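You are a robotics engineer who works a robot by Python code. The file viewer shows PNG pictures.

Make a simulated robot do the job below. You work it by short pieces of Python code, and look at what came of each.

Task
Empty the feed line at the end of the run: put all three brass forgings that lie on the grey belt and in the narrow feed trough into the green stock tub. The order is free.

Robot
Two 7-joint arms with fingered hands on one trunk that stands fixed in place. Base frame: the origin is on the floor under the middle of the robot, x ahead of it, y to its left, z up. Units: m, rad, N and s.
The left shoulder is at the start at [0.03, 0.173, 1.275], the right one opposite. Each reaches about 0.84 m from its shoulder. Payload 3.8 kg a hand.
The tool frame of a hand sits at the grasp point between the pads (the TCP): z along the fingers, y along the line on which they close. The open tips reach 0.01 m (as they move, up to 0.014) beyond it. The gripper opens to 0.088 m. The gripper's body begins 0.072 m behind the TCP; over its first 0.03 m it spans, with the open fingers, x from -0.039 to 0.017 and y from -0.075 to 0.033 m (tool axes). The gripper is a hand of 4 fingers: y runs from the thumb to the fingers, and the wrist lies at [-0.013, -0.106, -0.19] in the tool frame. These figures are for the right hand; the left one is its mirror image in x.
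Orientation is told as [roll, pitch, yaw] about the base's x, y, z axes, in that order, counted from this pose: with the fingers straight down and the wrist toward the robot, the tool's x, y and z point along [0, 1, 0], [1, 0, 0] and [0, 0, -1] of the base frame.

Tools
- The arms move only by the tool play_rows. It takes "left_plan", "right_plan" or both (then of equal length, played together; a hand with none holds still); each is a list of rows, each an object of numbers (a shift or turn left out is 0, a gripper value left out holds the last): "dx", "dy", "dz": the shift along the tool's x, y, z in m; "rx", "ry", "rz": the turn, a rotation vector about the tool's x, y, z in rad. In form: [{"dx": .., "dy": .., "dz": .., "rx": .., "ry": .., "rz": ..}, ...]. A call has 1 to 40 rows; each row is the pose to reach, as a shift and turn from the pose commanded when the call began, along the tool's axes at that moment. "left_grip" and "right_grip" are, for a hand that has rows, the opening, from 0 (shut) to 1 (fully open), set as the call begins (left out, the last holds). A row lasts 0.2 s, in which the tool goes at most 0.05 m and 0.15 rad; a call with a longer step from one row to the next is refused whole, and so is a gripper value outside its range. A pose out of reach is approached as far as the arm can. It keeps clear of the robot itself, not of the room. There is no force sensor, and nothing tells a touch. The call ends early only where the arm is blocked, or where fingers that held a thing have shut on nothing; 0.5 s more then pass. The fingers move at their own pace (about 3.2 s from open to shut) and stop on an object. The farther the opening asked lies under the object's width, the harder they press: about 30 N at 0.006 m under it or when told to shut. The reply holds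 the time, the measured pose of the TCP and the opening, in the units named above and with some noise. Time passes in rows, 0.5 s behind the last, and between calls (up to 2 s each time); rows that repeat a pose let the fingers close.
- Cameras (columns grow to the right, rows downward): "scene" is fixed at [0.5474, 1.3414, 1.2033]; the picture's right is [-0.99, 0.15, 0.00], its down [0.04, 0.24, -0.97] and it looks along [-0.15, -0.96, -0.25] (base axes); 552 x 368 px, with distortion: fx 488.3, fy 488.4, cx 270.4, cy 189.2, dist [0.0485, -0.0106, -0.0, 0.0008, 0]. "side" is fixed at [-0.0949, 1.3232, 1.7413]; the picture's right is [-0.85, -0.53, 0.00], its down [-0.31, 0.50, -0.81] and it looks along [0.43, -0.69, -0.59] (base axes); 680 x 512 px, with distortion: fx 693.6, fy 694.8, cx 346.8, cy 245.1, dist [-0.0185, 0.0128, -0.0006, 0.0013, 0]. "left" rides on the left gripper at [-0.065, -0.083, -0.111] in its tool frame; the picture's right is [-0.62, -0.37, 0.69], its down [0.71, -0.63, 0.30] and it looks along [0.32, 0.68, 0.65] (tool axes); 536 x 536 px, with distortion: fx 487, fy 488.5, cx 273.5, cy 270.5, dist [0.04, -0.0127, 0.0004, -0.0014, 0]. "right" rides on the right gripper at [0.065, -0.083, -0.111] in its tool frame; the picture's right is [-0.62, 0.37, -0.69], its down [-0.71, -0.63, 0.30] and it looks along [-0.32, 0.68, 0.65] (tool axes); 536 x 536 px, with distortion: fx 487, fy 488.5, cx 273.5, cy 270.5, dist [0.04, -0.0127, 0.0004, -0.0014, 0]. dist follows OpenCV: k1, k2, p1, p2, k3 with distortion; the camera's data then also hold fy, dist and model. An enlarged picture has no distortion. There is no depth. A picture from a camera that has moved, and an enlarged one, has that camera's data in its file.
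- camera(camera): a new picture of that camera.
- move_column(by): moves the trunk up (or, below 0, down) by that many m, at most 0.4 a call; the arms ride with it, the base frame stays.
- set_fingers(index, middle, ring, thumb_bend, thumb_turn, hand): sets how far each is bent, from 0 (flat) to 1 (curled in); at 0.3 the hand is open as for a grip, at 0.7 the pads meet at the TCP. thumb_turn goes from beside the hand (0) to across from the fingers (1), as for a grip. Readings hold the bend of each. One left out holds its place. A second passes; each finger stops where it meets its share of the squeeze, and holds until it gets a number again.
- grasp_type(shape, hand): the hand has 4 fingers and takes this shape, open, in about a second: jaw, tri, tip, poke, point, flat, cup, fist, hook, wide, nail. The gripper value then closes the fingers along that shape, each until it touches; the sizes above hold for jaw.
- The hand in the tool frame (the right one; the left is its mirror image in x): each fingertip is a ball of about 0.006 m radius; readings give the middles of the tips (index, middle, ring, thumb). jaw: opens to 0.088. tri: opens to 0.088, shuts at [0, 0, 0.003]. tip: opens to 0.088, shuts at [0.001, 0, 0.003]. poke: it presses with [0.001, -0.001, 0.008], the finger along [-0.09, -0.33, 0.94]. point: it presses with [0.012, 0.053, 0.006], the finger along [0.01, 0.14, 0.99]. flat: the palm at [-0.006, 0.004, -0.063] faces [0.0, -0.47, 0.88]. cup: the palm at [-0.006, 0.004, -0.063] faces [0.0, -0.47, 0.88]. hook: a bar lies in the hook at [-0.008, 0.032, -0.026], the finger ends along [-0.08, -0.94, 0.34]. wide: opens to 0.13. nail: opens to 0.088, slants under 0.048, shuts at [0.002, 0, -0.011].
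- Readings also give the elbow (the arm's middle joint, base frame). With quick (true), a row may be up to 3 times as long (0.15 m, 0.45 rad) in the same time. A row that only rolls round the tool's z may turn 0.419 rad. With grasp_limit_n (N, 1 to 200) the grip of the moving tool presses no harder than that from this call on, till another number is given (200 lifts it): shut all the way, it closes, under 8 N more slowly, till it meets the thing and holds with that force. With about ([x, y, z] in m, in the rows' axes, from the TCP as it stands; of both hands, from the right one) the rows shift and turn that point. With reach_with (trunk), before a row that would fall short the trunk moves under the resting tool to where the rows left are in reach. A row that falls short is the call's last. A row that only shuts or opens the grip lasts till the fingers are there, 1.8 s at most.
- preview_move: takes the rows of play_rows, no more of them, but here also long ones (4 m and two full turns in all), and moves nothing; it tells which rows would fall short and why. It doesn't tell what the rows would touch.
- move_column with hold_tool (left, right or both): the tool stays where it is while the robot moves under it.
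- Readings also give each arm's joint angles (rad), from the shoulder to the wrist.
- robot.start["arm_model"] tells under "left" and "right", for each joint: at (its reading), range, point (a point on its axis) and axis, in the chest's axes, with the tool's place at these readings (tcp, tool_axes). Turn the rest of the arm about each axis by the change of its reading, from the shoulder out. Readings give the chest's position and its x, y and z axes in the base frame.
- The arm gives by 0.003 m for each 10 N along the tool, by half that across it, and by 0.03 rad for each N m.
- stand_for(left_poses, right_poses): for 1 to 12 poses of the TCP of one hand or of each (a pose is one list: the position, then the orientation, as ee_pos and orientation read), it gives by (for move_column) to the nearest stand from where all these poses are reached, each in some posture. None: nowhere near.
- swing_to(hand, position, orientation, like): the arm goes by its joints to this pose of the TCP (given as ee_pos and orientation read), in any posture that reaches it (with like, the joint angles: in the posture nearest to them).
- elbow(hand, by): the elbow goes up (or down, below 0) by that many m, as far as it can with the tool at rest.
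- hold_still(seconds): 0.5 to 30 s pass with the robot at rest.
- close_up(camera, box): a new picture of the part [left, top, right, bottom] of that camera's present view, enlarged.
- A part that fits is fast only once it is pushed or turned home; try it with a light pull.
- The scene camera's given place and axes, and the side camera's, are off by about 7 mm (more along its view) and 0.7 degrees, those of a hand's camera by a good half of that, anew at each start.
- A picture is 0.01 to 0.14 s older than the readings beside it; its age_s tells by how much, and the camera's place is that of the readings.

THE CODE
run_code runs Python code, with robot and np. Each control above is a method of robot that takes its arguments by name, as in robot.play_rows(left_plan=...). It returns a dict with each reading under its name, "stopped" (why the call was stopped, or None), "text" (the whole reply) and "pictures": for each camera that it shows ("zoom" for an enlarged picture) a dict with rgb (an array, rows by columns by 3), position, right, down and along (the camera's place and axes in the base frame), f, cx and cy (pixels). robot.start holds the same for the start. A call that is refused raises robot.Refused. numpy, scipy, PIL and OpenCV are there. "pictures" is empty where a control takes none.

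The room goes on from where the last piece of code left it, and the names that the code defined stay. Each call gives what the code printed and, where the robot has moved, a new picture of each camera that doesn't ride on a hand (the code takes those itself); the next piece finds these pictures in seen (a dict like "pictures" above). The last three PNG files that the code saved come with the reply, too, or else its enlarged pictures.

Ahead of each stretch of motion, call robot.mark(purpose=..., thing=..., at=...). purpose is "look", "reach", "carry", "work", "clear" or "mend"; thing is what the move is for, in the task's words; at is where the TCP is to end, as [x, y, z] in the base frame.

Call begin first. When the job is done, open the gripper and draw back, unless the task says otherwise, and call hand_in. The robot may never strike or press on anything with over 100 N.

Request:
begin()

```text
The code runs in /workdir/runs/start0.
time_s: 0.0
left_ee_pos: [0.3576, 0.4238, 1.1929]
left_orientation: [0.0, 0.002, 0.0]
left_opening: 0.0876
left_shape: jaw
left_bend: [0.3, 0.3, 0.3, 0.3, 0.97]
left_fingertips: [[-0.0054, 0.0488, 0.0021], [0.0092, 0.0501, 0.0026], [0.0228, 0.0499, 0.001], [0.0, -0.0503, 0.0006]]
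left_joint angles: [0.73, 0.0, -0.031, 2.14, 0.632, 0.375, -1.398]
left_elbow: [0.0585, 0.3066, 1.5719]
right_ee_pos: [0.5748, 0.1076, 1.1844]
right_orientation: [-0.001, 0.0, 0.001]
right_opening: 0.0877
right_shape: jaw
right_bend: [0.3, 0.3, 0.3, 0.3, 0.97]
right_fingertips: [[0.0051, 0.0492, 0.0013], [-0.0088, 0.0493, 0.0032], [-0.0225, 0.0502, 0.0002], [-0.0004, -0.05, 0.0016]]
right_joint angles: [-0.6, 0.908, -0.035, 1.379, -1.002, 0.691, 1.215]
right_elbow: [0.2589, -0.0887, 1.487]
trunk travel left (down, up): [-0.282, 0.308]
chest position: [-0.0007, -0.0005, 1.2751]
chest axes: [[1.0, 0.0, -0.0002], [0.0, 1.0, -0.0001], [0.0002, 0.0001, 1.0]]
at 0 s; pictures: scene, side
```

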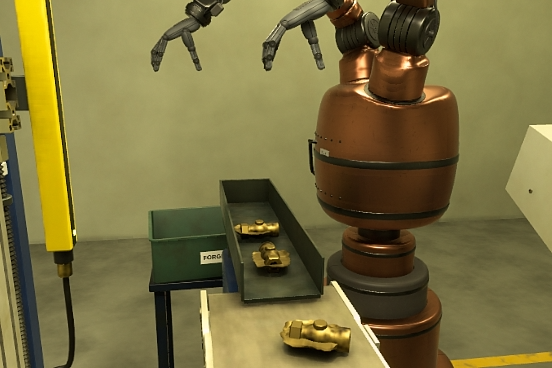

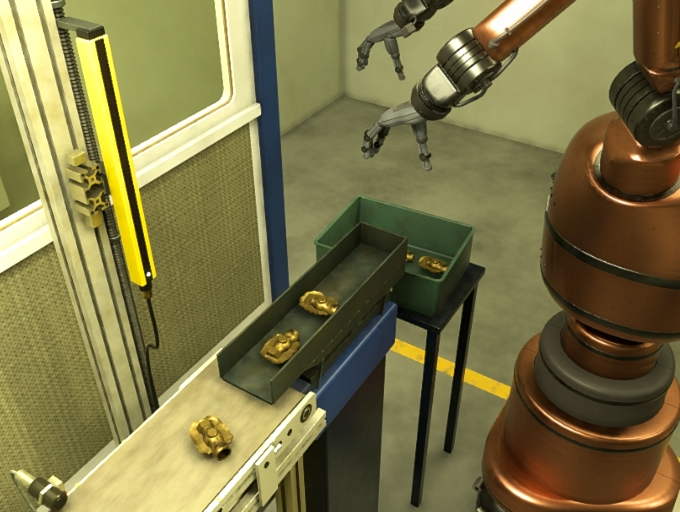

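```python
import numpy as np, json
from PIL import Image
print(robot.start.keys())
for k,v in robot.start.items():
    if k not in ('pictures','text'): print(k, v)
for c,p in robot.start['pictures'].items():
    print(c,{k:v for k,v in p.items() if k!='rgb'})
z1=robot.close_up(camera='side',box=[170,260,390,480])
z2=robot.close_up(camera='scene',box=[190,170,390,368])
z3=robot.close_up(camera='side',box=[295,170,505,340])
for z in (z1,z2,z3): print(z['text'], z['pictures']['zoom']['rgb'].shape)
```

```text
dict_keys(['stopped', 'text', 'time_s', 'left_ee_pos', 'left_orientation', 'left_opening', 'left_shape', 'left_bend', 'left_fingertips', 'left_joint angles', 'left_elbow', 'right_ee_pos', 'right_orientation', 'right_opening', 'right_shape', 'right_bend', 'right_fingertips', 'right_joint angles', 'right_elbow', 'trunk travel left (down, up)', 'chest position', 'chest axes', 'pictures', 'arm_model'])
stopped None
time_s 0.0
left_ee_pos [0.3576, 0.4238, 1.1929]
left_orientation [0.0, 0.002, 0.0]
left_opening 0.0876
left_shape jaw
left_bend [0.3, 0.3, 0.3, 0.3, 0.97]
left_fingertips [[-0.0054, 0.0488, 0.0021], [0.0092, 0.0501, 0.0026], [0.0228, 0.0499, 0.001], [0.0, -0.0503, 0.0006]]
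left_joint angles [0.73, 0.0, -0.031, 2.14, 0.632, 0.375, -1.398]
left_elbow [0.0585, 0.3066, 1.5719]
right_ee_pos [0.5748, 0.1076, 1.1844]
right_orientation [-0.001, 0.0, 0.001]
right_opening 0.0877
right_shape jaw
right_bend [0.3, 0.3, 0.3, 0.3, 0.97]
right_fingertips [[0.0051, 0.0492, 0.0013], [-0.0088, 0.0493, 0.0032], [-0.0225, 0.0502, 0.0002], [-0.0004, -0.05, 0.0016]]
right_joint angles [-0.6, 0.908, -0.035, 1.379, -1.002, 0.691, 1.215]
right_elbow [0.2589, -0.0887, 1.487]
trunk travel left (down, up) [-0.282, 0.308]
chest position [-0.0007, -0.0005, 1.2751]
chest axes [[1.0, 0.0, -0.0002], [0.0, 1.0, -0.0001], [0.0002, 0.0001, 1.0]]
arm_model {'left': {'at': [0.7299, 0.0007, -0.03142, 2.13908, 0.63198, 0.37507, -1.39818], 'range': [[-2.25147, 2.25147], [-1.46608, 2.05949], [-2.56563, 2.56563], [0.03491, 2.56563], [-2.86234, 2.86234], [-2.00713, 2.00713], [-3.00197, 3.00197]], 'point': [[0.0297, 0.1191, -0.1483], [0.0297, 0.1733, 0.0003], [0.0297, 0.2065, 0.0911], [0.0555, 0.3069, 0.2947], [0.1274, 0.364, 0.2511], [0.2509, 0.4371, 0.1084], [0.293, 0.4371, 0.0525]], 'axis': [[-0.0002, 0.3428, 0.9394], [-0.6667, 0.7001, -0.2556], [-0.0003, -0.3433, -0.9393], [-0.6898, 0.6801, -0.2483], [-0.61, -0.3613, 0.7053], [-0.787, 0.1718, -0.5926], [-0.6016, -0.0005, 0.7988]], 'slides': [False, False, False, False, False, False, False], 'tcp': [0.3567, 0.4246, -0.0815], 'tool_axes': [[-0.0003, 1.0, 0.0004], [1.0, 0.0003, -0.0002], [-0.0002, 0.0003, -1.0]]}, 'right': {'at': [-0.59987, 0.90827, -0.03543, 1.37951, -1.00164, 0.69185, 1.2151], 'range': [[-2.25147, 2.25147], [-1.46608, 2.05949], [-2.56563, 2.56563], [0.03491, 2.56563], [-2.86234, 2.86234], [-2.00713, 2.00713], [-3.00197, 3.00197]], 'point': [[0.0297, -0.1194, -0.1483], [0.0297, -0.1736, 0.0002], [0.0926, -0.1536, 0.0709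], [0.2582, -0.0867, 0.2134], [0.3384, -0.0264, 0.1974], [0.4682, 0.0946, 0.1001], [0.5104, 0.0946, 0.0443]], 'axis': [[0.0002, 0.343, -0.9393], [-0.5646, 0.7753, 0.283], [0.6506, 0.2071, 0.7307], [-0.5463, 0.7959, 0.2609], [0.6416, 0.5979, -0.4805], [-0.7479, 0.3487, -0.5648], [0.6026, 0.0, -0.798]], 'slides': [False, False, False, False, False, False, False], 'tcp': [0.5743, 0.1073, -0.0896], 'tool_axes': [[0.0004, 1.0, 0.0003], [1.0, -0.0004, 0.001], [0.001, 0.0003, -1.0]]}}
scene {'position': array([0.5474, 1.3414, 1.2033]), 'right': array([-0.9881,  0.154 ,  0.    ]), 'down': array([ 0.0381,  0.2448, -0.9688]), 'along': array([-0.1492, -0.9573, -0.2477]), 'f': 488.3, 'cx': 270.4, 'cy': 189.2, 'fy': 488.4, 'dist': array([ 0.0485, -0.0106, -0.    ,  0.0008,  0.    ]), 'model': 'radial', 'age_s': 0.031}
right {'position': array([0.4908, 0.1729, 1.2963]), 'right': array([ 0.3677, -0.6199,  0.6932]), 'down': array([-0.6302, -0.7143, -0.3046]), 'along': array([ 0.684 , -0.3248, -0.6532]), 'f': 487.0, 'cx': 273.5, 'cy': 270.5, 'fy': 488.5, 'dist': array([ 0.04  , -0.0127,  0.0004, -0.0014,  0.    ]), 'model': 'radial', 'age_s': 0.039}
left {'position': array([0.2736, 0.3598, 1.3056]), 'right': array([-0.3692, -0.6198, -0.6925]), 'down': array([-0.63  ,  0.7147, -0.3038]), 'along': array([ 0.6832,  0.3241, -0.6543]), 'f': 487.0, 'cx': 273.5, 'cy': 270.5, 'fy': 488.5, 'dist': array([ 0.04  , -0.0127,  0.0004, -0.0014,  0.    ]), 'model': 'radial', 'age_s': 0.036}
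side {'position': array([-0.0949,  1.3232,  1.7413]), 'right': array([-0.8494, -0.5278,  0.    ]), 'down': array([-0.3118,  0.5018, -0.8068]), 'along': array([ 0.4258, -0.6853, -0.5908]), 'f': 693.6, 'cx': 346.8, 'cy': 245.1, 'fy': 694.8, 'dist': array([-0.0185,  0.0128, -0.0006,  0.0013,  0.    ]), 'model': 'radial', 'age_s': 0.022}
2.33 times; it has an f, cx and cy of its own (513, 680, 3)
1.89 times; it has an f, cx and cy of its own (372, 552, 3)
3.02 times; it has an f, cx and cy of its own (513, 680, 3)
at 0 s; pictures: 002_zoom.png, 003_zoom.png, 004_zoom.png
```

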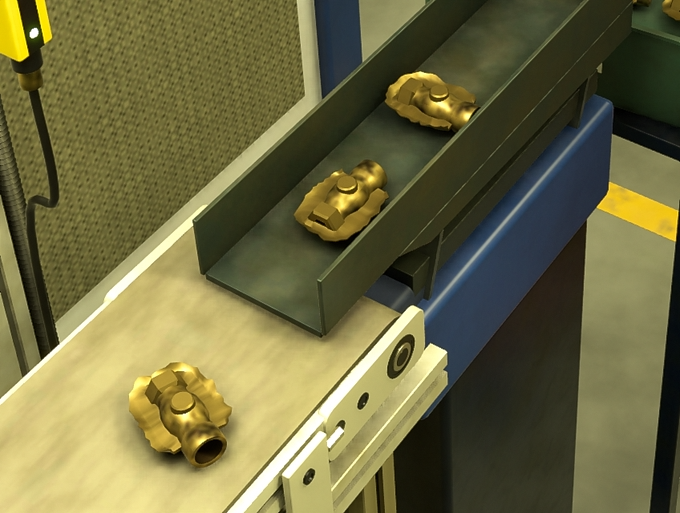

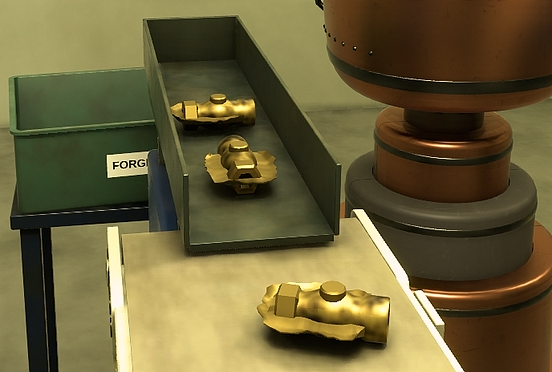

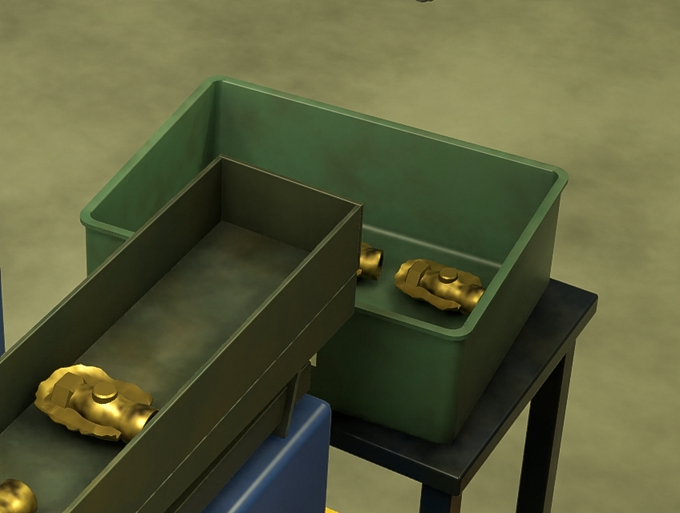

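```python
import cv2
def ray(p,u,v):
    fx=p['f']; fy=p.get('fy',fx)
    if 'dist' in p and p['dist'] is not None:
        K=np.array([[fx,0,p['cx']],[0,fy,p['cy']],[0,0,1.]])
        x,y=cv2.undistortPoints(np.array([[[u,v]]],float),K,np.array(p['dist'],float))[0,0]
    else:
        x=(u-p['cx'])/fx; y=(v-p['cy'])/fy
    d=x*np.array(p['right'])+y*np.array(p['down'])+np.array(p['along'])
    return np.array(p['position'],float), d/np.linalg.norm(d)
def proj(p,X):
    X=np.atleast_2d(X)-np.array(p['position'])
    c=np.stack([X@np.array(p['right']),X@np.array(p['down']),X@np.array(p['along'])],1)
    fx=p['f']; fy=p.get('fy',fx)
    K=np.array([[fx,0,p['cx']],[0,fy,p['cy']],[0,0,1.]])
    d=np.array(p['dist'],float) if p.get('dist') is not None else np.zeros(5)
    return cv2.projectPoints(c,np.zeros(3),np.zeros(3),K,d)[0][:,0]
def tri(*obs):
    A=np.zeros((3,3));b=np.zeros(3);R=[]
    for p,u,v in obs:
        o,d=ray(p,u,v);M=np.eye(3)-np.outer(d,d);A+=M;b+=M@o;R.append((o,M))
    X=np.linalg.solve(A,b)
    return X,[float(np.linalg.norm(M@(X-o))) for o,M in R]
def onz(p,u,v,z):
    o,d=ray(p,u,v);return o+d*(z-o[2])/d[2]
np.set_printoptions(precision=4,suppress=True)
S0=robot.start['pictures']
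Z1,Z2,Z3=[z['pictures']['zoom'] for z in (z1,z2,z3)]
print({k:v for k,v in Z1.items() if k!='rgb'})
def zoom(cam,box):
    return robot.close_up(camera=cam,box=box)['pictures']['zoom']
Image.fromarray(np.hstack([S0['left']['rgb'],S0['right']['rgb']])).save('hands.png')
A_side=zoom('side',[155,395,269,481]); A_sc=zoom('scene',[270,305,362,367])
Image.fromarray(A_side['rgb']).save('a1.png');Image.fromarray(A_sc['rgb']).save('a2.png')
print('A boss',tri((Z1,183,401),(Z2,333,287)))
print('B boss',tri((Z1,346,182),(Z2,238,144)))
print('C boss',tri((Z1,439,90),(Z2,218,96)))
```

```text
{'position': array([-0.0949,  1.3232,  1.7413]), 'right': array([-0.8494, -0.5278,  0.    ]), 'down': array([-0.3118,  0.5018, -0.8068]), 'along': array([ 0.4258, -0.6853, -0.5908]), 'f': 1613.2, 'cx': 496.3, 'cy': -34.7, 'age_s': 0.022}
A boss (array([0.4173, 0.8708, 0.9267]), [0.0021066254765983133, 0.0021066254765982582])
B boss (array([0.4408, 0.6666, 0.9382]), [0.0035798272770506765, 0.0035798272770506136])
C boss (array([0.4403, 0.5478, 0.939 ]), [0.004355693057602151, 0.004355693057601872])
at 0 s; pictures: hands.png, a1.png, a2.png
```

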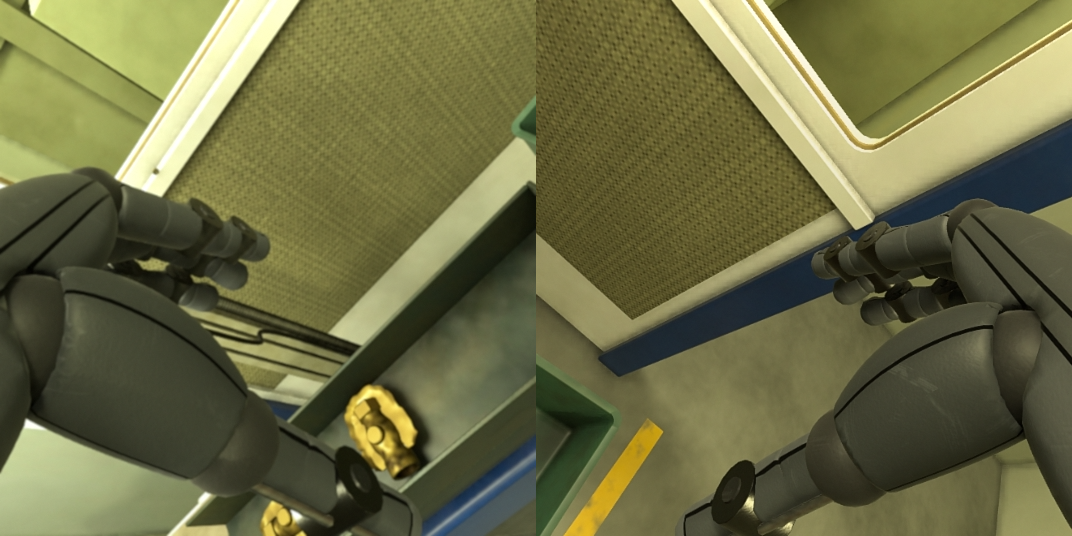

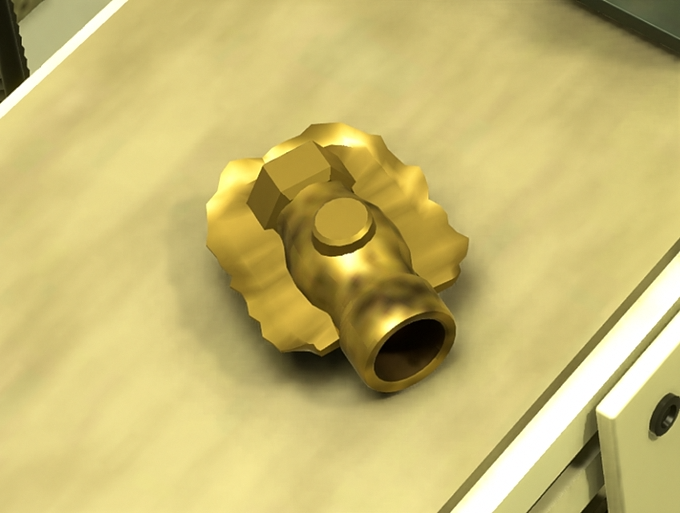

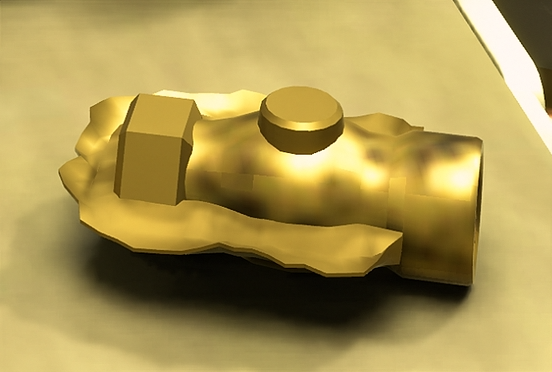

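```python
B_side=zoom('side',[225,305,339,391]); B_sc=zoom('scene',[228,215,320,277])
C_side=zoom('side',[262,260,376,346])
Image.fromarray(B_side['rgb']).save('b1.png');Image.fromarray(C_side['rgb']).save('c1.png');Image.fromarray(B_sc['rgb']).resize((1104,744),Image.LANCZOS).save('b2.png')
for p in (A_side,A_sc,B_side,B_sc,C_side): print(p['f'],p['cx'],p['cy'],p['rgb'].shape)
```

```text
4106.1 1141.5 -887.6 (513, 680, 3)
2941.6 2.9 -693.3 (372, 552, 3)
4126.6 726.6 -355.7 (513, 680, 3)
2931.2 254.2 -154.5 (372, 552, 3)
4132.7 505.9 -88.3 (513, 680, 3)
at 0 s; pictures: b1.png, c1.png, b2.png
```

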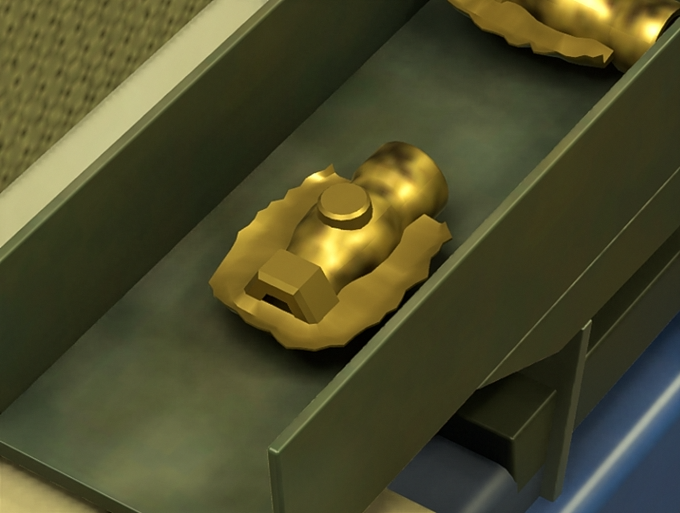

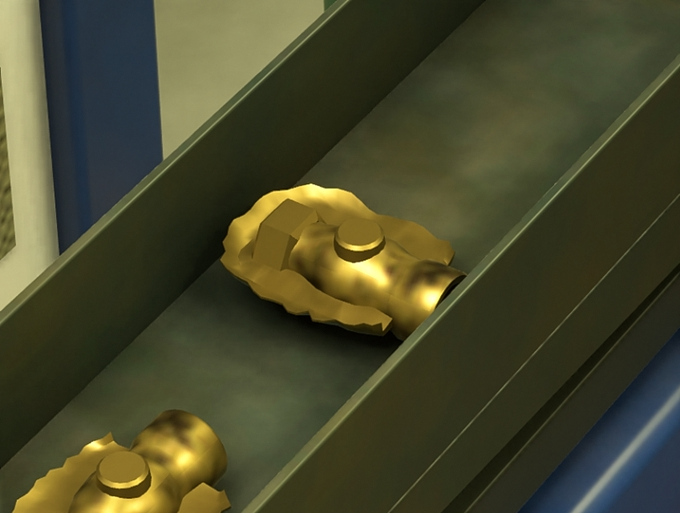

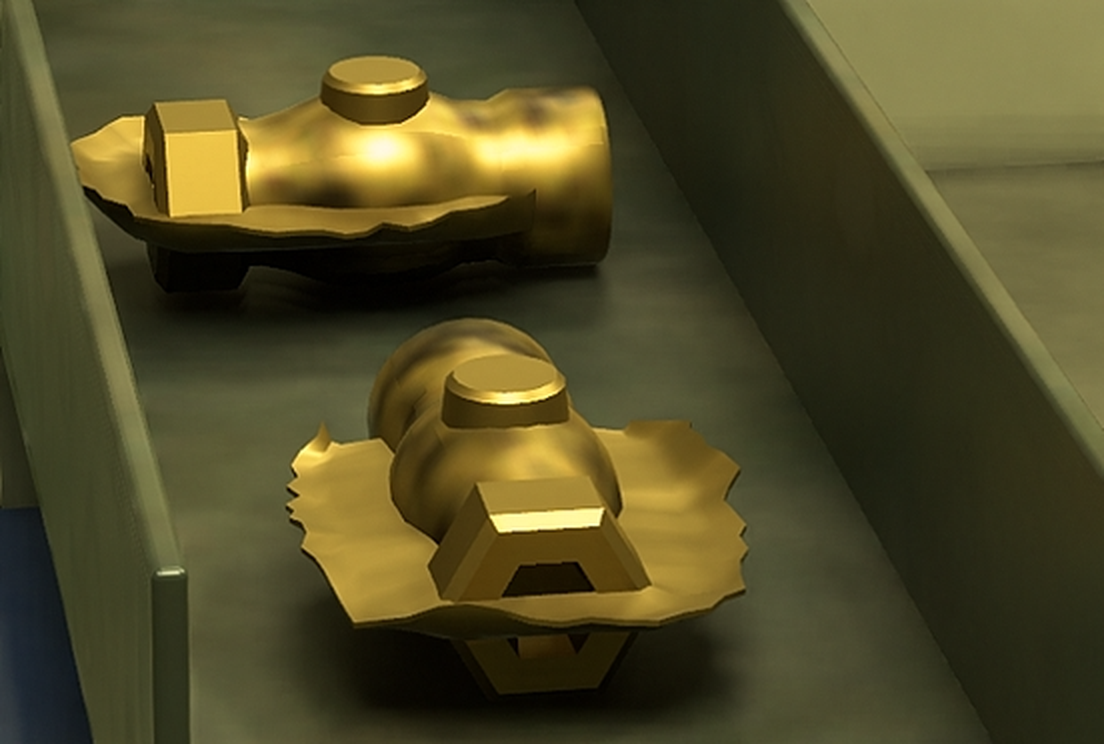

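```python
from scipy.spatial.transform import Rotation as Rot
R0=np.array([[0,1,0],[1,0,0],[0,0,-1.]]).T
def Rof(o): return Rot.from_euler('xyz',o).as_matrix()@R0
def oof(R): return Rot.from_matrix(R@R0.T).as_euler('xyz')
st=robot.start
def tips(r,h): return np.array(r[h+'_ee_pos'])+np.array(r[h+'_fingertips'])@Rof(r[h+'_orientation']).T
TL=tips(st,'left');TR=tips(st,'right')
print(TL,TR)
from PIL import ImageDraw
def draw(p,pts,scale=1,col='red',r=3):
    im=Image.fromarray(p['rgb'])
    if scale!=1: im=im.resize((int(im.width*scale),int(im.height*scale)),Image.LANCZOS)
    d=ImageDraw.Draw(im)
    if len(pts):
        for (u,v) in proj(p,pts):
            u=(u+.5)*scale-.5;v=(v+.5)*scale-.5
            d.line([u-r,v,u+r,v],fill=col);d.line([u,v-r,u,v+r],fill=col)
    return im
F_scL=zoom('scene',[245,25,337,87]);F_scR=zoom('scene',[130,25,222,87])
F_siL=zoom('side',[340,100,454,186]);F_siR=zoom('side',[325,10,439,96])
Image.fromarray(np.vstack([np.array(draw(F_scL,TL,1.5)),np.array(draw(F_scR,TR,1.5))])).save('f1.png')
draw(F_siL,TL,1.5).save('f2.png');draw(F_siR,TR,1.5).save('f3.png')
for p,T in ((F_scL,TL),(F_scR,TR),(F_siL,TL),(F_siR,TR)): print((proj(p,T)+.5)*1.5-.5)
```

```text
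[[0.4064 0.4184 1.1907]
 [0.4077 0.433  1.1902]
 [0.4075 0.4466 1.1918]
 [0.3073 0.4238 1.1924]] [[0.624  0.1127 1.1831]
 [0.6241 0.0988 1.1812]
 [0.625  0.0852 1.1842]
 [0.5248 0.1071 1.1828]]
[[215.0257 412.0955]
 [219.5703 415.6471]
 [230.8938 408.3898]
 [689.9321 403.0602]]
[[263.4866 426.5076]
 [266.7066 432.8623]
 [265.7759 420.4929]
 [641.3716 426.3167]]
[[338.2042 407.743 ]
 [292.8755 440.1967]
 [256.8056 462.8767]
 [803.6065 550.0973]]
[[315.7927 488.0005]
 [345.335  476.6236]
 [371.485  445.3181]
 [697.798  567.978 ]]
at 0 s; pictures: f1.png, f2.png, f3.png
```

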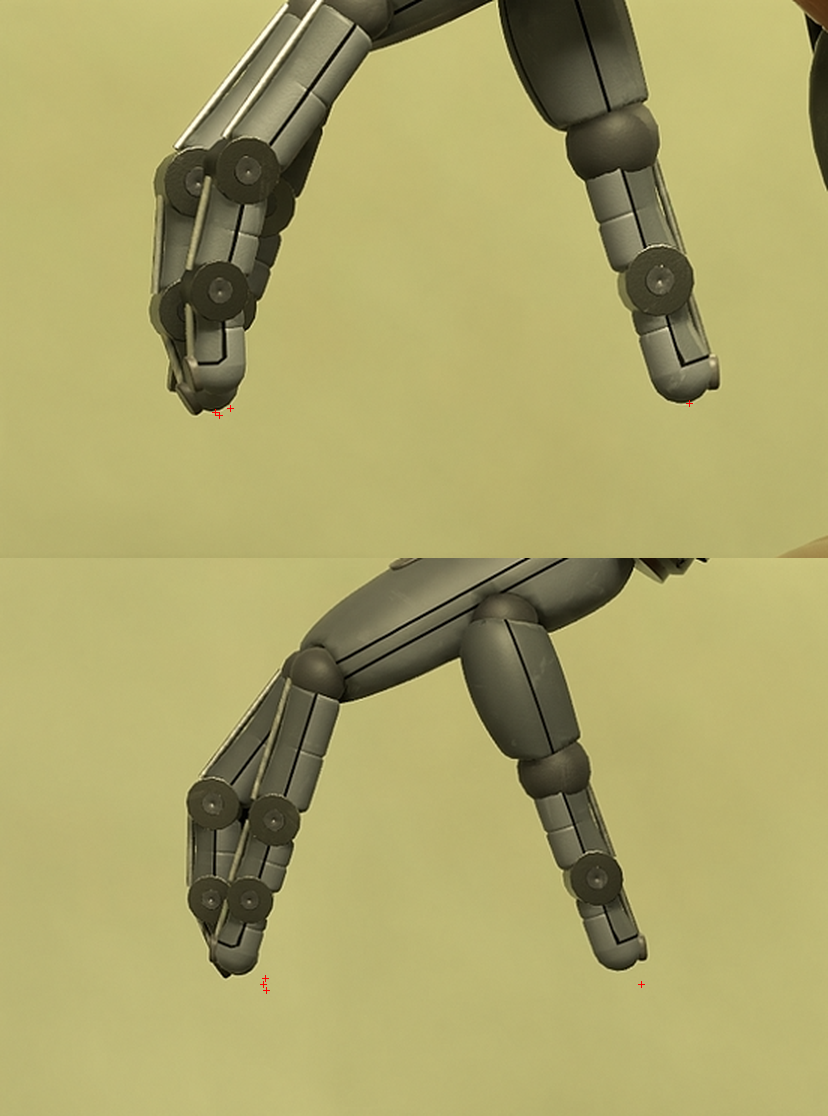

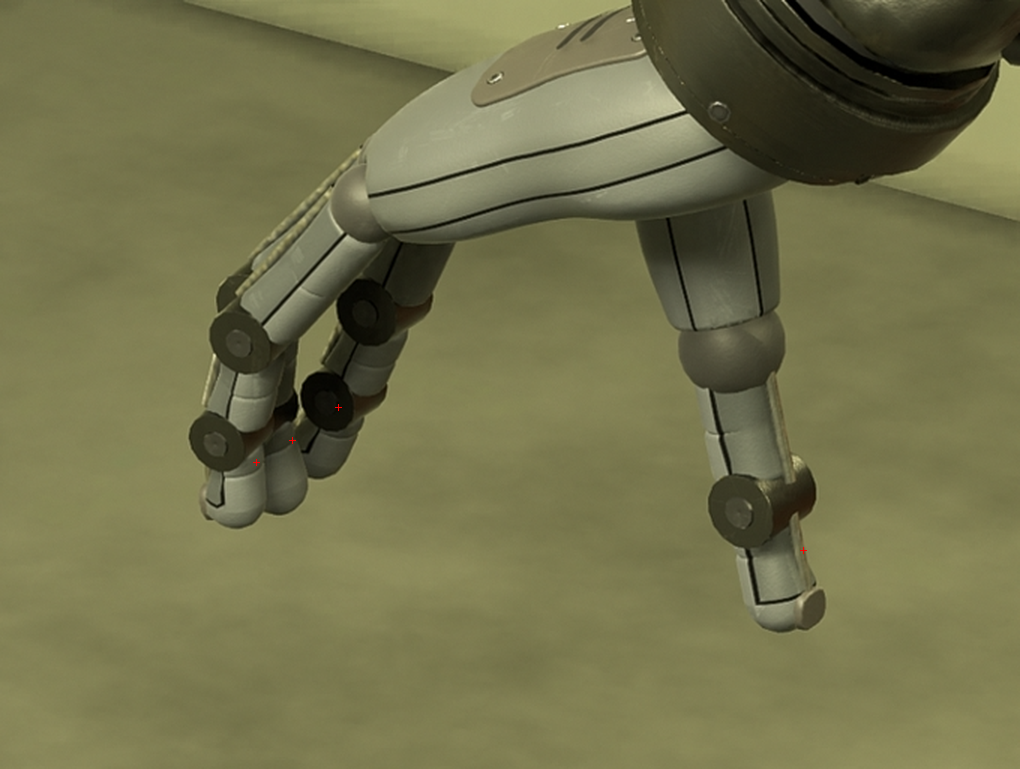

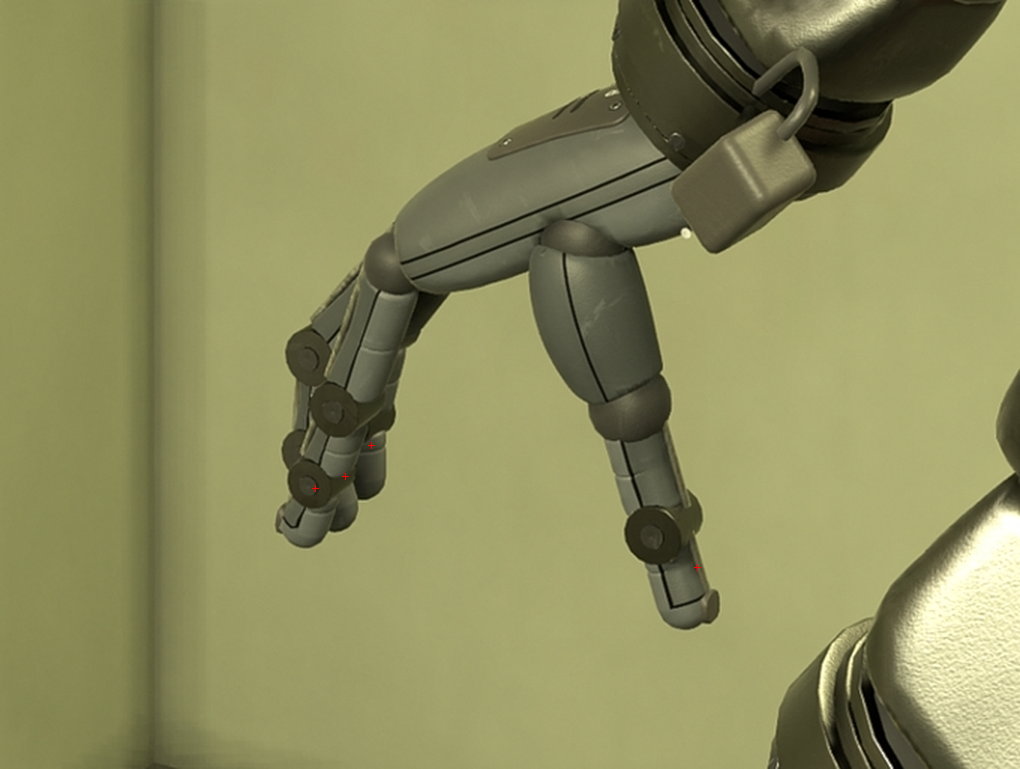

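```python
L0=robot.camera(camera='left')['pictures']['left']
C_L0=zoom('left',[250,345,441,536])
Image.fromarray(C_L0['rgb']).resize((1072,1072),Image.LANCZOS).save('l1.png')
T_sc=zoom('scene',[200,170,350,310]);T_si=zoom('side',[205,210,425,410])
print(T_sc['rgb'].shape,T_si['rgb'].shape)
draw(T_sc,[],2).save('t1.png');draw(T_si,[],2).save('t2.png')
```

```text
(372, 552, 3) (513, 680, 3)
at 0 s; pictures: l1.png, t1.png, t2.png
```

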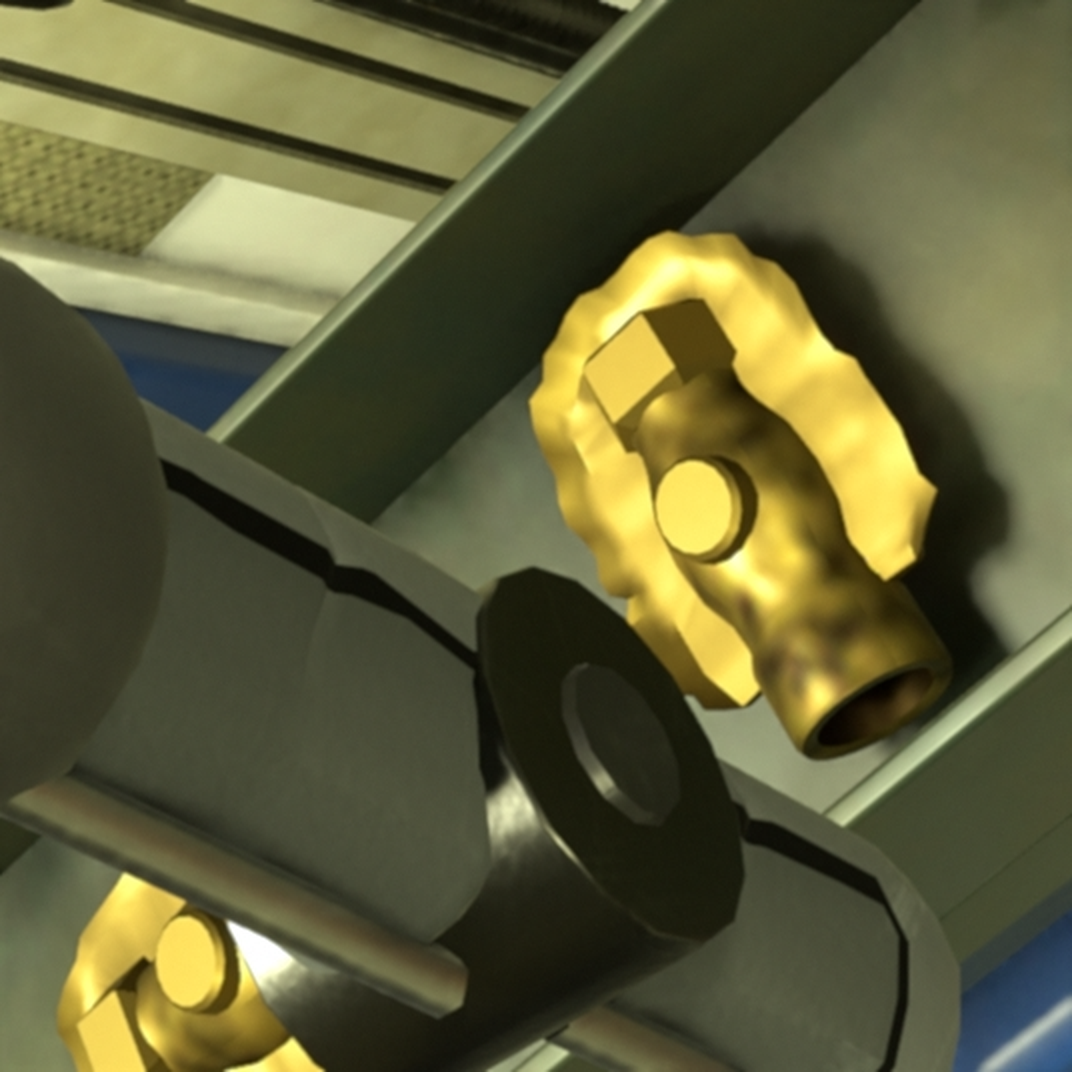

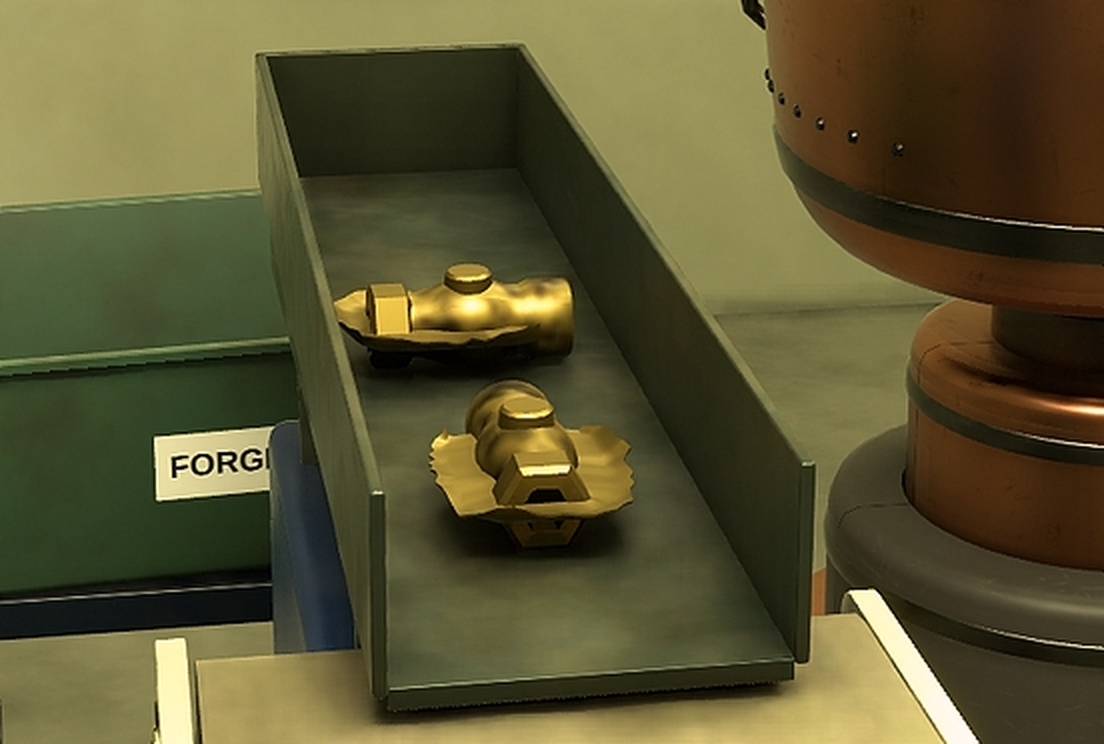

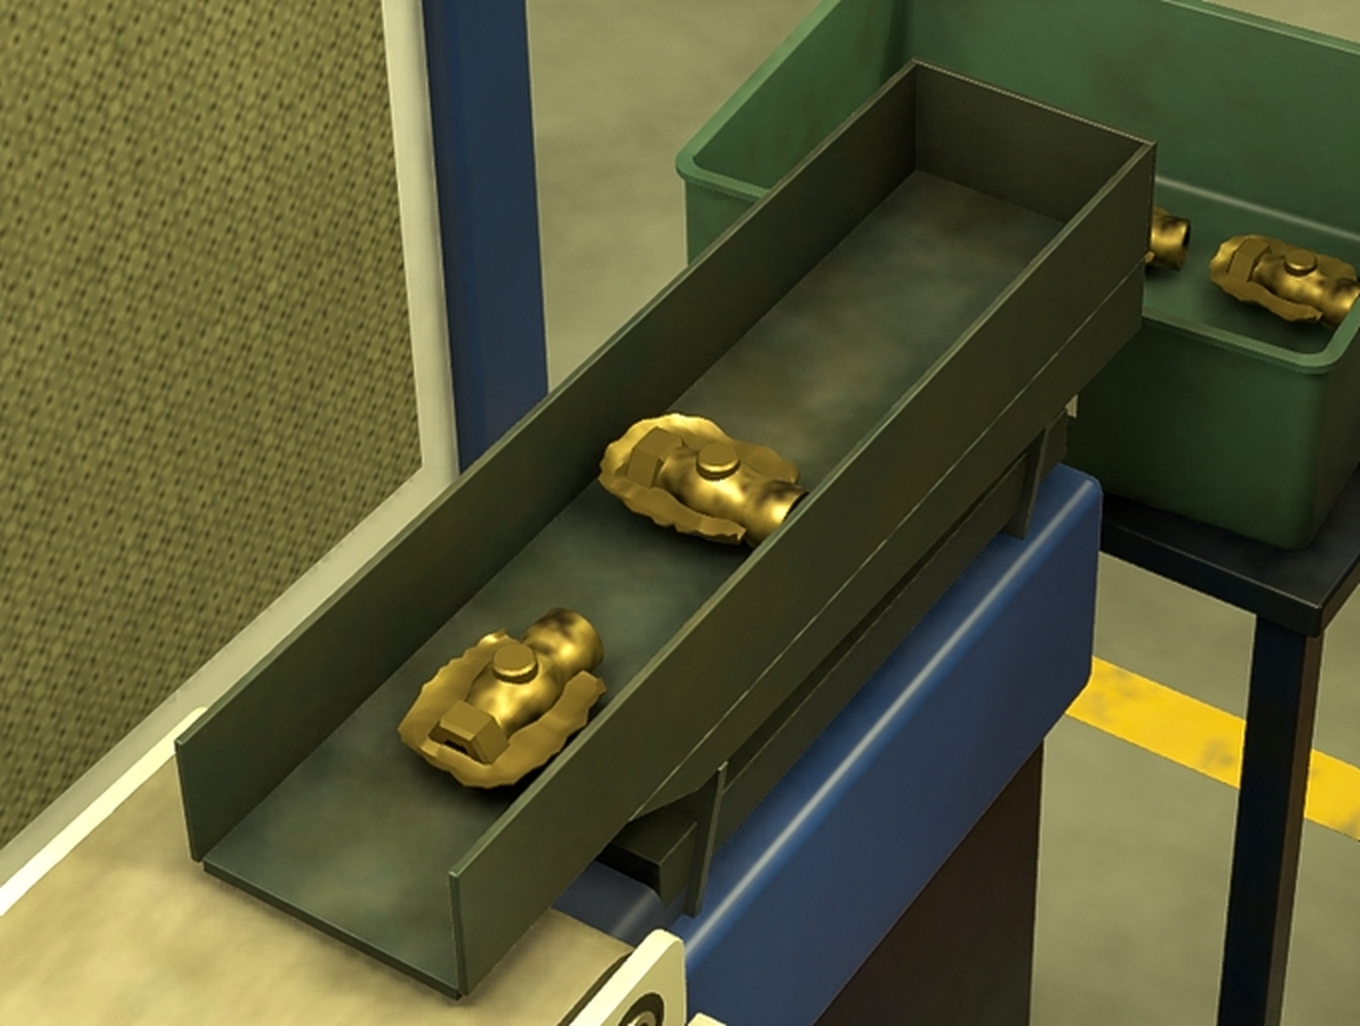

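```python
from scipy.optimize import least_squares
def us(u,v,s): return ((u+.5)/s-.5,(v+.5)/s-.5)
def corr(p,x):
    # x: 3 shift (camera axes), 3 rot (camera axes)
    q=dict(p);M=np.stack([p['right'],p['down'],p['along']],1)
    q['position']=np.array(p['position'])+M@x[:3]
    M2=M@Rot.from_rotvec(x[3:]).as_matrix()
    q['right'],q['down'],q['along']=M2.T
    return q
known=[('scene',F_scL,us(680,374,1.5),TL[3]),('scene',F_scL,us(217,371,1.5),TL[2]),
('scene',F_scR,us(618,392,1.5),TR[3]),('scene',F_scR,us(238,395,1.5),TR[0]),
('side',F_siL,us(779,603,1.5),TL[3]),('side',F_siL,us(321,451,1.5),TL[0]),('side',F_siL,us(279,487,1.5),TL[1]),('side',F_siL,us(236,501,1.5),TL[2]),
('side',F_siR,us(683,605,1.5),TR[3]),('side',F_siR,us(303,525,1.5),TR[0]),('side',F_siR,us(335,509,1.5),TR[1]),('side',F_siR,us(364,478,1.5),TR[2])]
lm={
'A':[('side',A_side,(343,220)),('scene',A_sc,(301,104))],
'B':[('side',B_side,(343,198)),('scene',B_sc,us(504,375,2)),('left',C_L0,us(185,961,2))],
'C':[('side',C_side,(359,233)),('scene',B_sc,us(374,70,2)),('left',C_L0,us(694,507,2))],
't_near_far':[('side',T_si,us(181,742,2)),('scene',T_sc,us(377,492,2))],
't_near_robot':[('side',T_si,us(455,873,2)),('scene',T_sc,us(808,463,2))],
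't_end_far':[('side',T_si,us(915,62,2)),('scene',T_sc,us(261,54,2))],
't_end_robot':[('side',T_si,us(1151,143,2)),('scene',T_sc,us(522,45,2))],
'floor_far':[('side',T_si,us(204,863,2)),('scene',T_sc,us(388,690,2))],
'floor_robot':[('side',T_si,us(458,989,2)),('scene',T_sc,us(794,660,2))],
'tub_fn':[('side',Z3,(83,215)),('scene',Z2,(11,131))],
'tub_ff':[('side',Z3,(217,77)),('scene',Z2,(10,77))],
}
cams=['scene','side','left']
def BA(level=True):
    names=list(lm)
    X0=np.array([tri(*[(p,*uv) for c,p,uv in lm[n]])[0] for n in names])
    def res(x):
        cx={c:x[6*i:6*i+6] for i,c in enumerate(cams)}
        X=dict(zip(names,x[18:].reshape(-1,3)));r=[]
        for c in cams:
            k=.55 if c=='left' else 1
            r+=list(cx[c][:3]/(np.array([.004,.004,.007])*k))+list(cx[c][3:]/(np.radians(.45)*k))
        for c,p,uv,P in known:
            q=corr(p,cx[c]);d=np.linalg.norm(P-q['position'])
            r+=list((proj(q,P)[0]-uv)*d/p['f']/.001)
        for n in names:
            for c,p,uv in lm[n]:
                q=corr(p,cx[c]);d=np.linalg.norm(X[n]-q['position'])
                r+=list((proj(q,X[n])[0]-uv)*d/p['f']/(.003 if n.startswith('tub') else .0004 if n in 'ABC' else .001))
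        if level:
            r+=[(X['t_near_far'][2]-X['t_near_robot'][2])/.001,(X['t_end_far'][2]-X['t_end_robot'][2])/.001]
        return np.array(r)
    s=least_squares(res,np.r_[np.zeros(18),X0.ravel()],x_scale=.01)
    cov=np.linalg.inv(s.jac.T@s.jac);sd=np.sqrt(np.diag(cov))
    CX={c:s.x[6*i:6*i+6] for i,c in enumerate(cams)}
    X=dict(zip(names,s.x[18:].reshape(-1,3)))
    print('cost',s.cost,len(s.fun)-len(s.x));print(CX)
    for i,n in enumerate(names): print(n,X[n],sd[18+3*i:21+3*i])
    return CX,X
CX,X=BA()
```

```text
cost 11.186402956273987 41
{'scene': array([ 0.0004, -0.0008,  0.0103, -0.0053,  0.0038, -0.0028]), 'side': array([ 0.0014, -0.0057, -0.0031,  0.0011,  0.0027, -0.0076]), 'left': array([0.0004, 0.0004, 0.0037, 0.0022, 0.0015, 0.0016])}
A [0.4153 0.8646 0.9259] [0.0014 0.0021 0.002 ]
B [0.4381 0.6591 0.9365] [0.0012 0.0018 0.0015]
C [0.4382 0.5385 0.9361] [0.001  0.0016 0.0013]
t_near_far [0.4898 0.7606 0.9567] [0.0016 0.0022 0.0019]
t_near_robot [0.3849 0.759  0.9569] [0.0014 0.0022 0.0018]
t_end_far [0.4911 0.3185 0.9573] [0.0012 0.0023 0.0014]
t_end_robot [0.386  0.3176 0.9574] [0.0011 0.0023 0.0014]
floor_far [0.4875 0.7604 0.9044] [0.0017 0.0025 0.0023]
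floor_robot [0.3869 0.7598 0.9052] [0.0015 0.0023 0.0022]
tub_fn [0.6507 0.2528 0.8077] [0.0033 0.0072 0.0045]
tub_ff [0.6693 0.0242 0.8061] [0.0034 0.0084 0.0045]
at 0 s; pictures: none, as the robot has not moved
```

```python
def cc(c,p): return corr(p,CX[c])
def ortho(p,c,z,half=.06,n=480):
    # picture: up = +x, left = +y
    g=np.linspace(half,-half,n)
    xx,yy=np.meshgrid(c[0]+g,c[1]+g,indexing='ij')
    uv=proj(p,np.stack([xx.ravel(),yy.ravel(),np.full(n*n,z)],1)).reshape(n,n,2).astype(np.float32)
    im=cv2.remap(np.ascontiguousarray(p['rgb']),uv[...,0],uv[...,1],cv2.INTER_LINEAR)
    step=.01 if half<.1 else .05
    for a in np.arange(-int(half/step),int(half/step)+1):
        for b in np.arange(-int(half/step),int(half/step)+1):
            cv2.circle(im,(int(round((n-1)/2*(1+a*step/half))),int(round((n-1)/2*(1+b*step/half)))),3 if a==b==0 else 1,(255,0,0),-1)
    return im
dz=.018
o=[ortho(cc('side',A_side),X['A'],X['A'][2]-dz),ortho(cc('side',B_side),X['B'],X['B'][2]-dz),ortho(cc('side',C_side),X['C'],X['C'][2]-dz),
ortho(cc('scene',A_sc),X['A'],X['A'][2]-dz),ortho(cc('scene',B_sc),X['B'],X['B'][2]-dz),ortho(cc('left',C_L0),X['C'],X['C'][2]-dz)]
Image.fromarray(np.vstack([np.hstack(o[:3]),np.hstack(o[3:])])).save('o.png')
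si=lambda p:cc('side',p); sc=lambda p:cc('scene',p); le=lambda p:cc('left',p)
print('A hex',tri((si(A_side),297,165),(sc(A_sc),162,116)))
print('A mouth',tri((si(A_side),412,349),(sc(A_sc),478,211)))
print('A flash corner',tri((si(A_side),321,350),(sc(A_sc),400,233)))
print('B hex',tri((si(B_side),289,270),(sc(B_sc),*us(541,495,2))))
print('C hex',tri((si(C_side),287,217),(sc(B_sc),*us(194,115,2)),(le(C_L0),*us(630,369,2))))
print('C mouth',tri((sc(B_sc),*us(604,176,2)),(le(C_L0),*us(876,707,2))))
for n,uv in dict(fn=(83,215),ff=(217,77),rf=(568,172),rn=(462,340)).items(): print('tub',n,onz(si(Z3),*uv,.807))
print('table', tri((si(Z3),598,296),(sc(Z2),12,217)))
for z in (.68,.70,.72): print(z,'tub foot',onz(si(Z3),447,444,z),'table',onz(si(Z3),598,296,z),onz(si(Z3),460,481,z),'stock',onz(si(Z3),449,273,z+.035),onz(si(Z3),380,263,z+.017))
```

```text
A hex (array([0.4393, 0.8551, 0.9206]), [0.00047293214088678343, 0.0004729321408869607])
A mouth (array([0.3852, 0.8765, 0.909 ]), [0.0005211711659368143, 0.00052117116593674])
A flash corner (array([0.4028, 0.8893, 0.9128]), [0.0008949545391161605, 0.0008949545391161837])
B hex (array([0.4378, 0.6852, 0.9308]), [7.004577915600473e-05, 7.004577915621666e-05])
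C hex (array([0.4642, 0.5386, 0.9305]), [0.00044733696278412673, 0.0003848370212849518, 0.00028841103762446726])
C mouth (array([0.4052, 0.5382, 0.9187]), [0.0008462413888082628, 0.0008462413888082077])
tub fn [0.6501 0.2529 0.807 ]
tub ff [0.6665 0.0274 0.807 ]
tub rf [ 0.3597 -0.0018  0.807 ]
tub rn [0.3388 0.2335 0.807 ]
table (array([ 0.6751, -0.8467,  0.1085]), [0.11667316806618498, 0.11667316806618512])
0.68 tub foot [0.3526 0.2054 0.68  ] table [ 0.3274 -0.0262  0.68  ] [0.3264 0.237  0.68  ] stock [0.4277 0.0549 0.715 ] [0.4913 0.0514 0.697 ]
0.7 tub foot [0.3442 0.2263 0.7   ] table [ 0.3195 -0.001   0.7   ] [0.3185 0.2573 0.7   ] stock [0.4176 0.0794 0.735 ] [0.4801 0.0756 0.717 ]
0.72 tub foot [0.3358 0.2472 0.72  ] table [0.3116 0.0243 0.72  ] [0.3106 0.2777 0.72  ] stock [0.4075 0.104  0.755 ] [0.469  0.0997 0.737 ]
at 0 s; pictures: o.png
```

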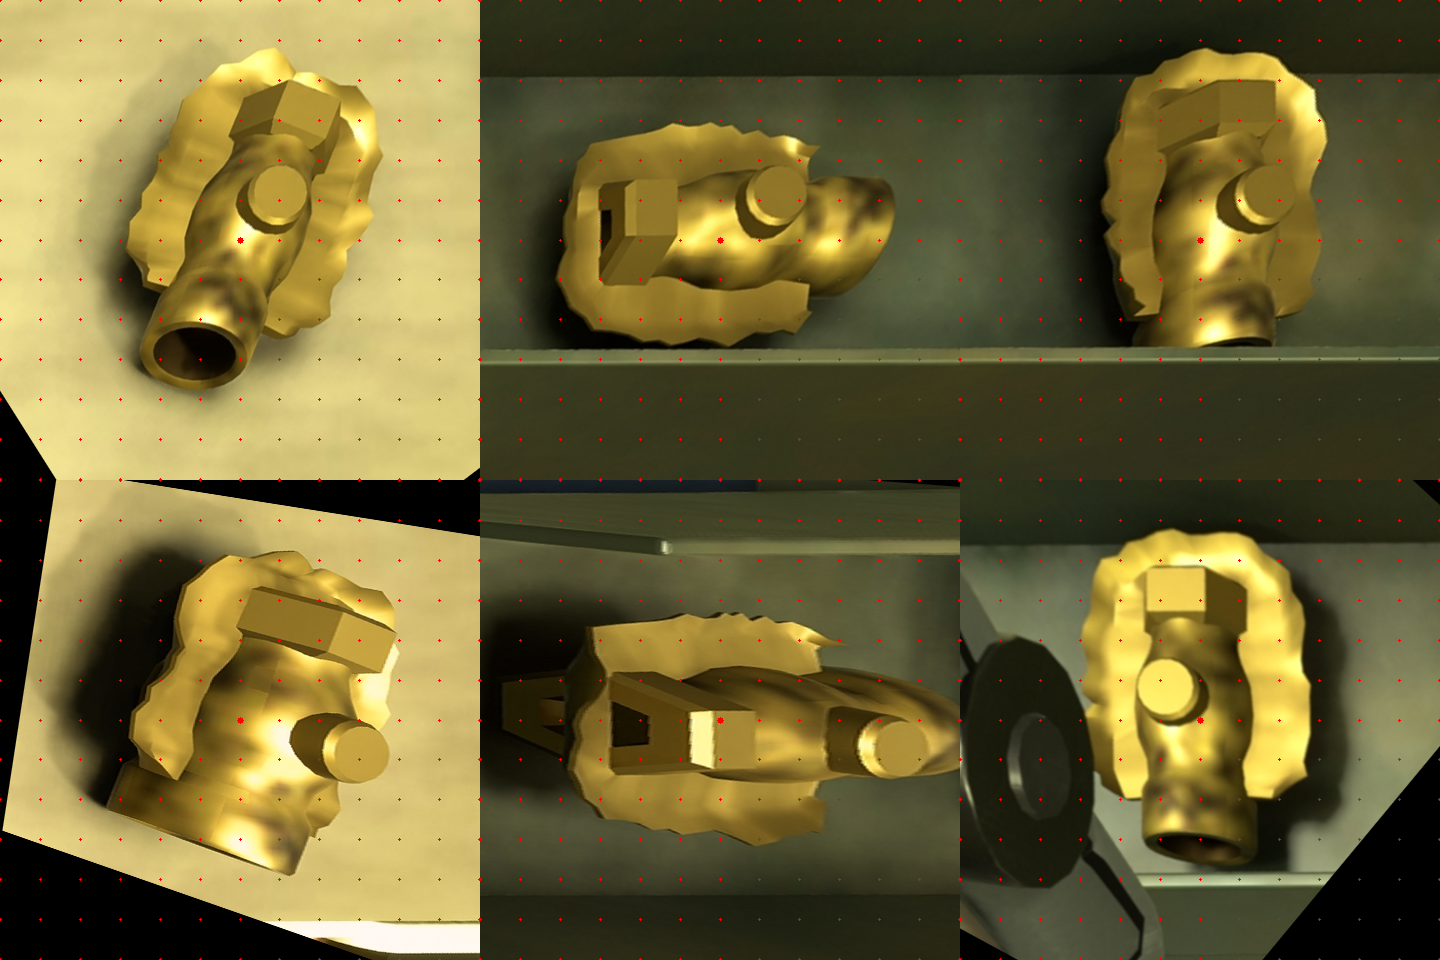

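```python
def Ryt(yaw,tilt=0,roll=0):
    # yaw about base z; tilt: fingers swing outward (about tool x); roll: about the horizontal closing direction
    return Rot.from_euler('z',yaw,degrees=True).as_matrix()@Rot.from_euler('x',roll,degrees=True).as_matrix()@Rot.from_euler('y',-tilt,degrees=True).as_matrix()@R0
SH=np.array([.029,.1728]);WR=np.array([.013,-.106,-.19])
for tilt in (0,10,15,18,20,22,25,30):
    R=Ryt(68.4,tilt);p=np.array([.4153,.8646,.913])-.007*np.array([np.cos(1.194),np.sin(1.194),0])
    w=p+R@WR
    try:
        r=robot.stand_for(left_poses=[list(map(float,np.r_[p,oof(R)]))]);t=r['text']
    except robot.Refused as e: t=str(e)
    print(tilt,w,np.linalg.norm(w[:2]-SH),t)
am=st['arm_model']['left'];P=np.array(am['point']);print(np.linalg.norm(P[3]-P[1])+np.linalg.norm(P[5]-P[3]))
```

```text
0 [0.3616 0.7643 1.103 ] 0.6786234764200387 by: None
10 [0.3501 0.7351 1.0817] 0.6475411337485455 by: None
15 [0.3448 0.722  1.0691] 0.633505627643848 by: None
18 [0.3419 0.7146 1.0609] 0.6256287119320206 by: None
20 [0.34   0.7098 1.0553] 0.6206176091815688 by: None
22 [0.3383 0.7053 1.0495] 0.6158057076034018 by: None
25 [0.3357 0.6989 1.0404] 0.608973925621187 by: None
30 [0.3319 0.6892 1.0245] 0.5986618294425239 by: None
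0.6240585498544328
at 0 s; pictures: scene, side
```

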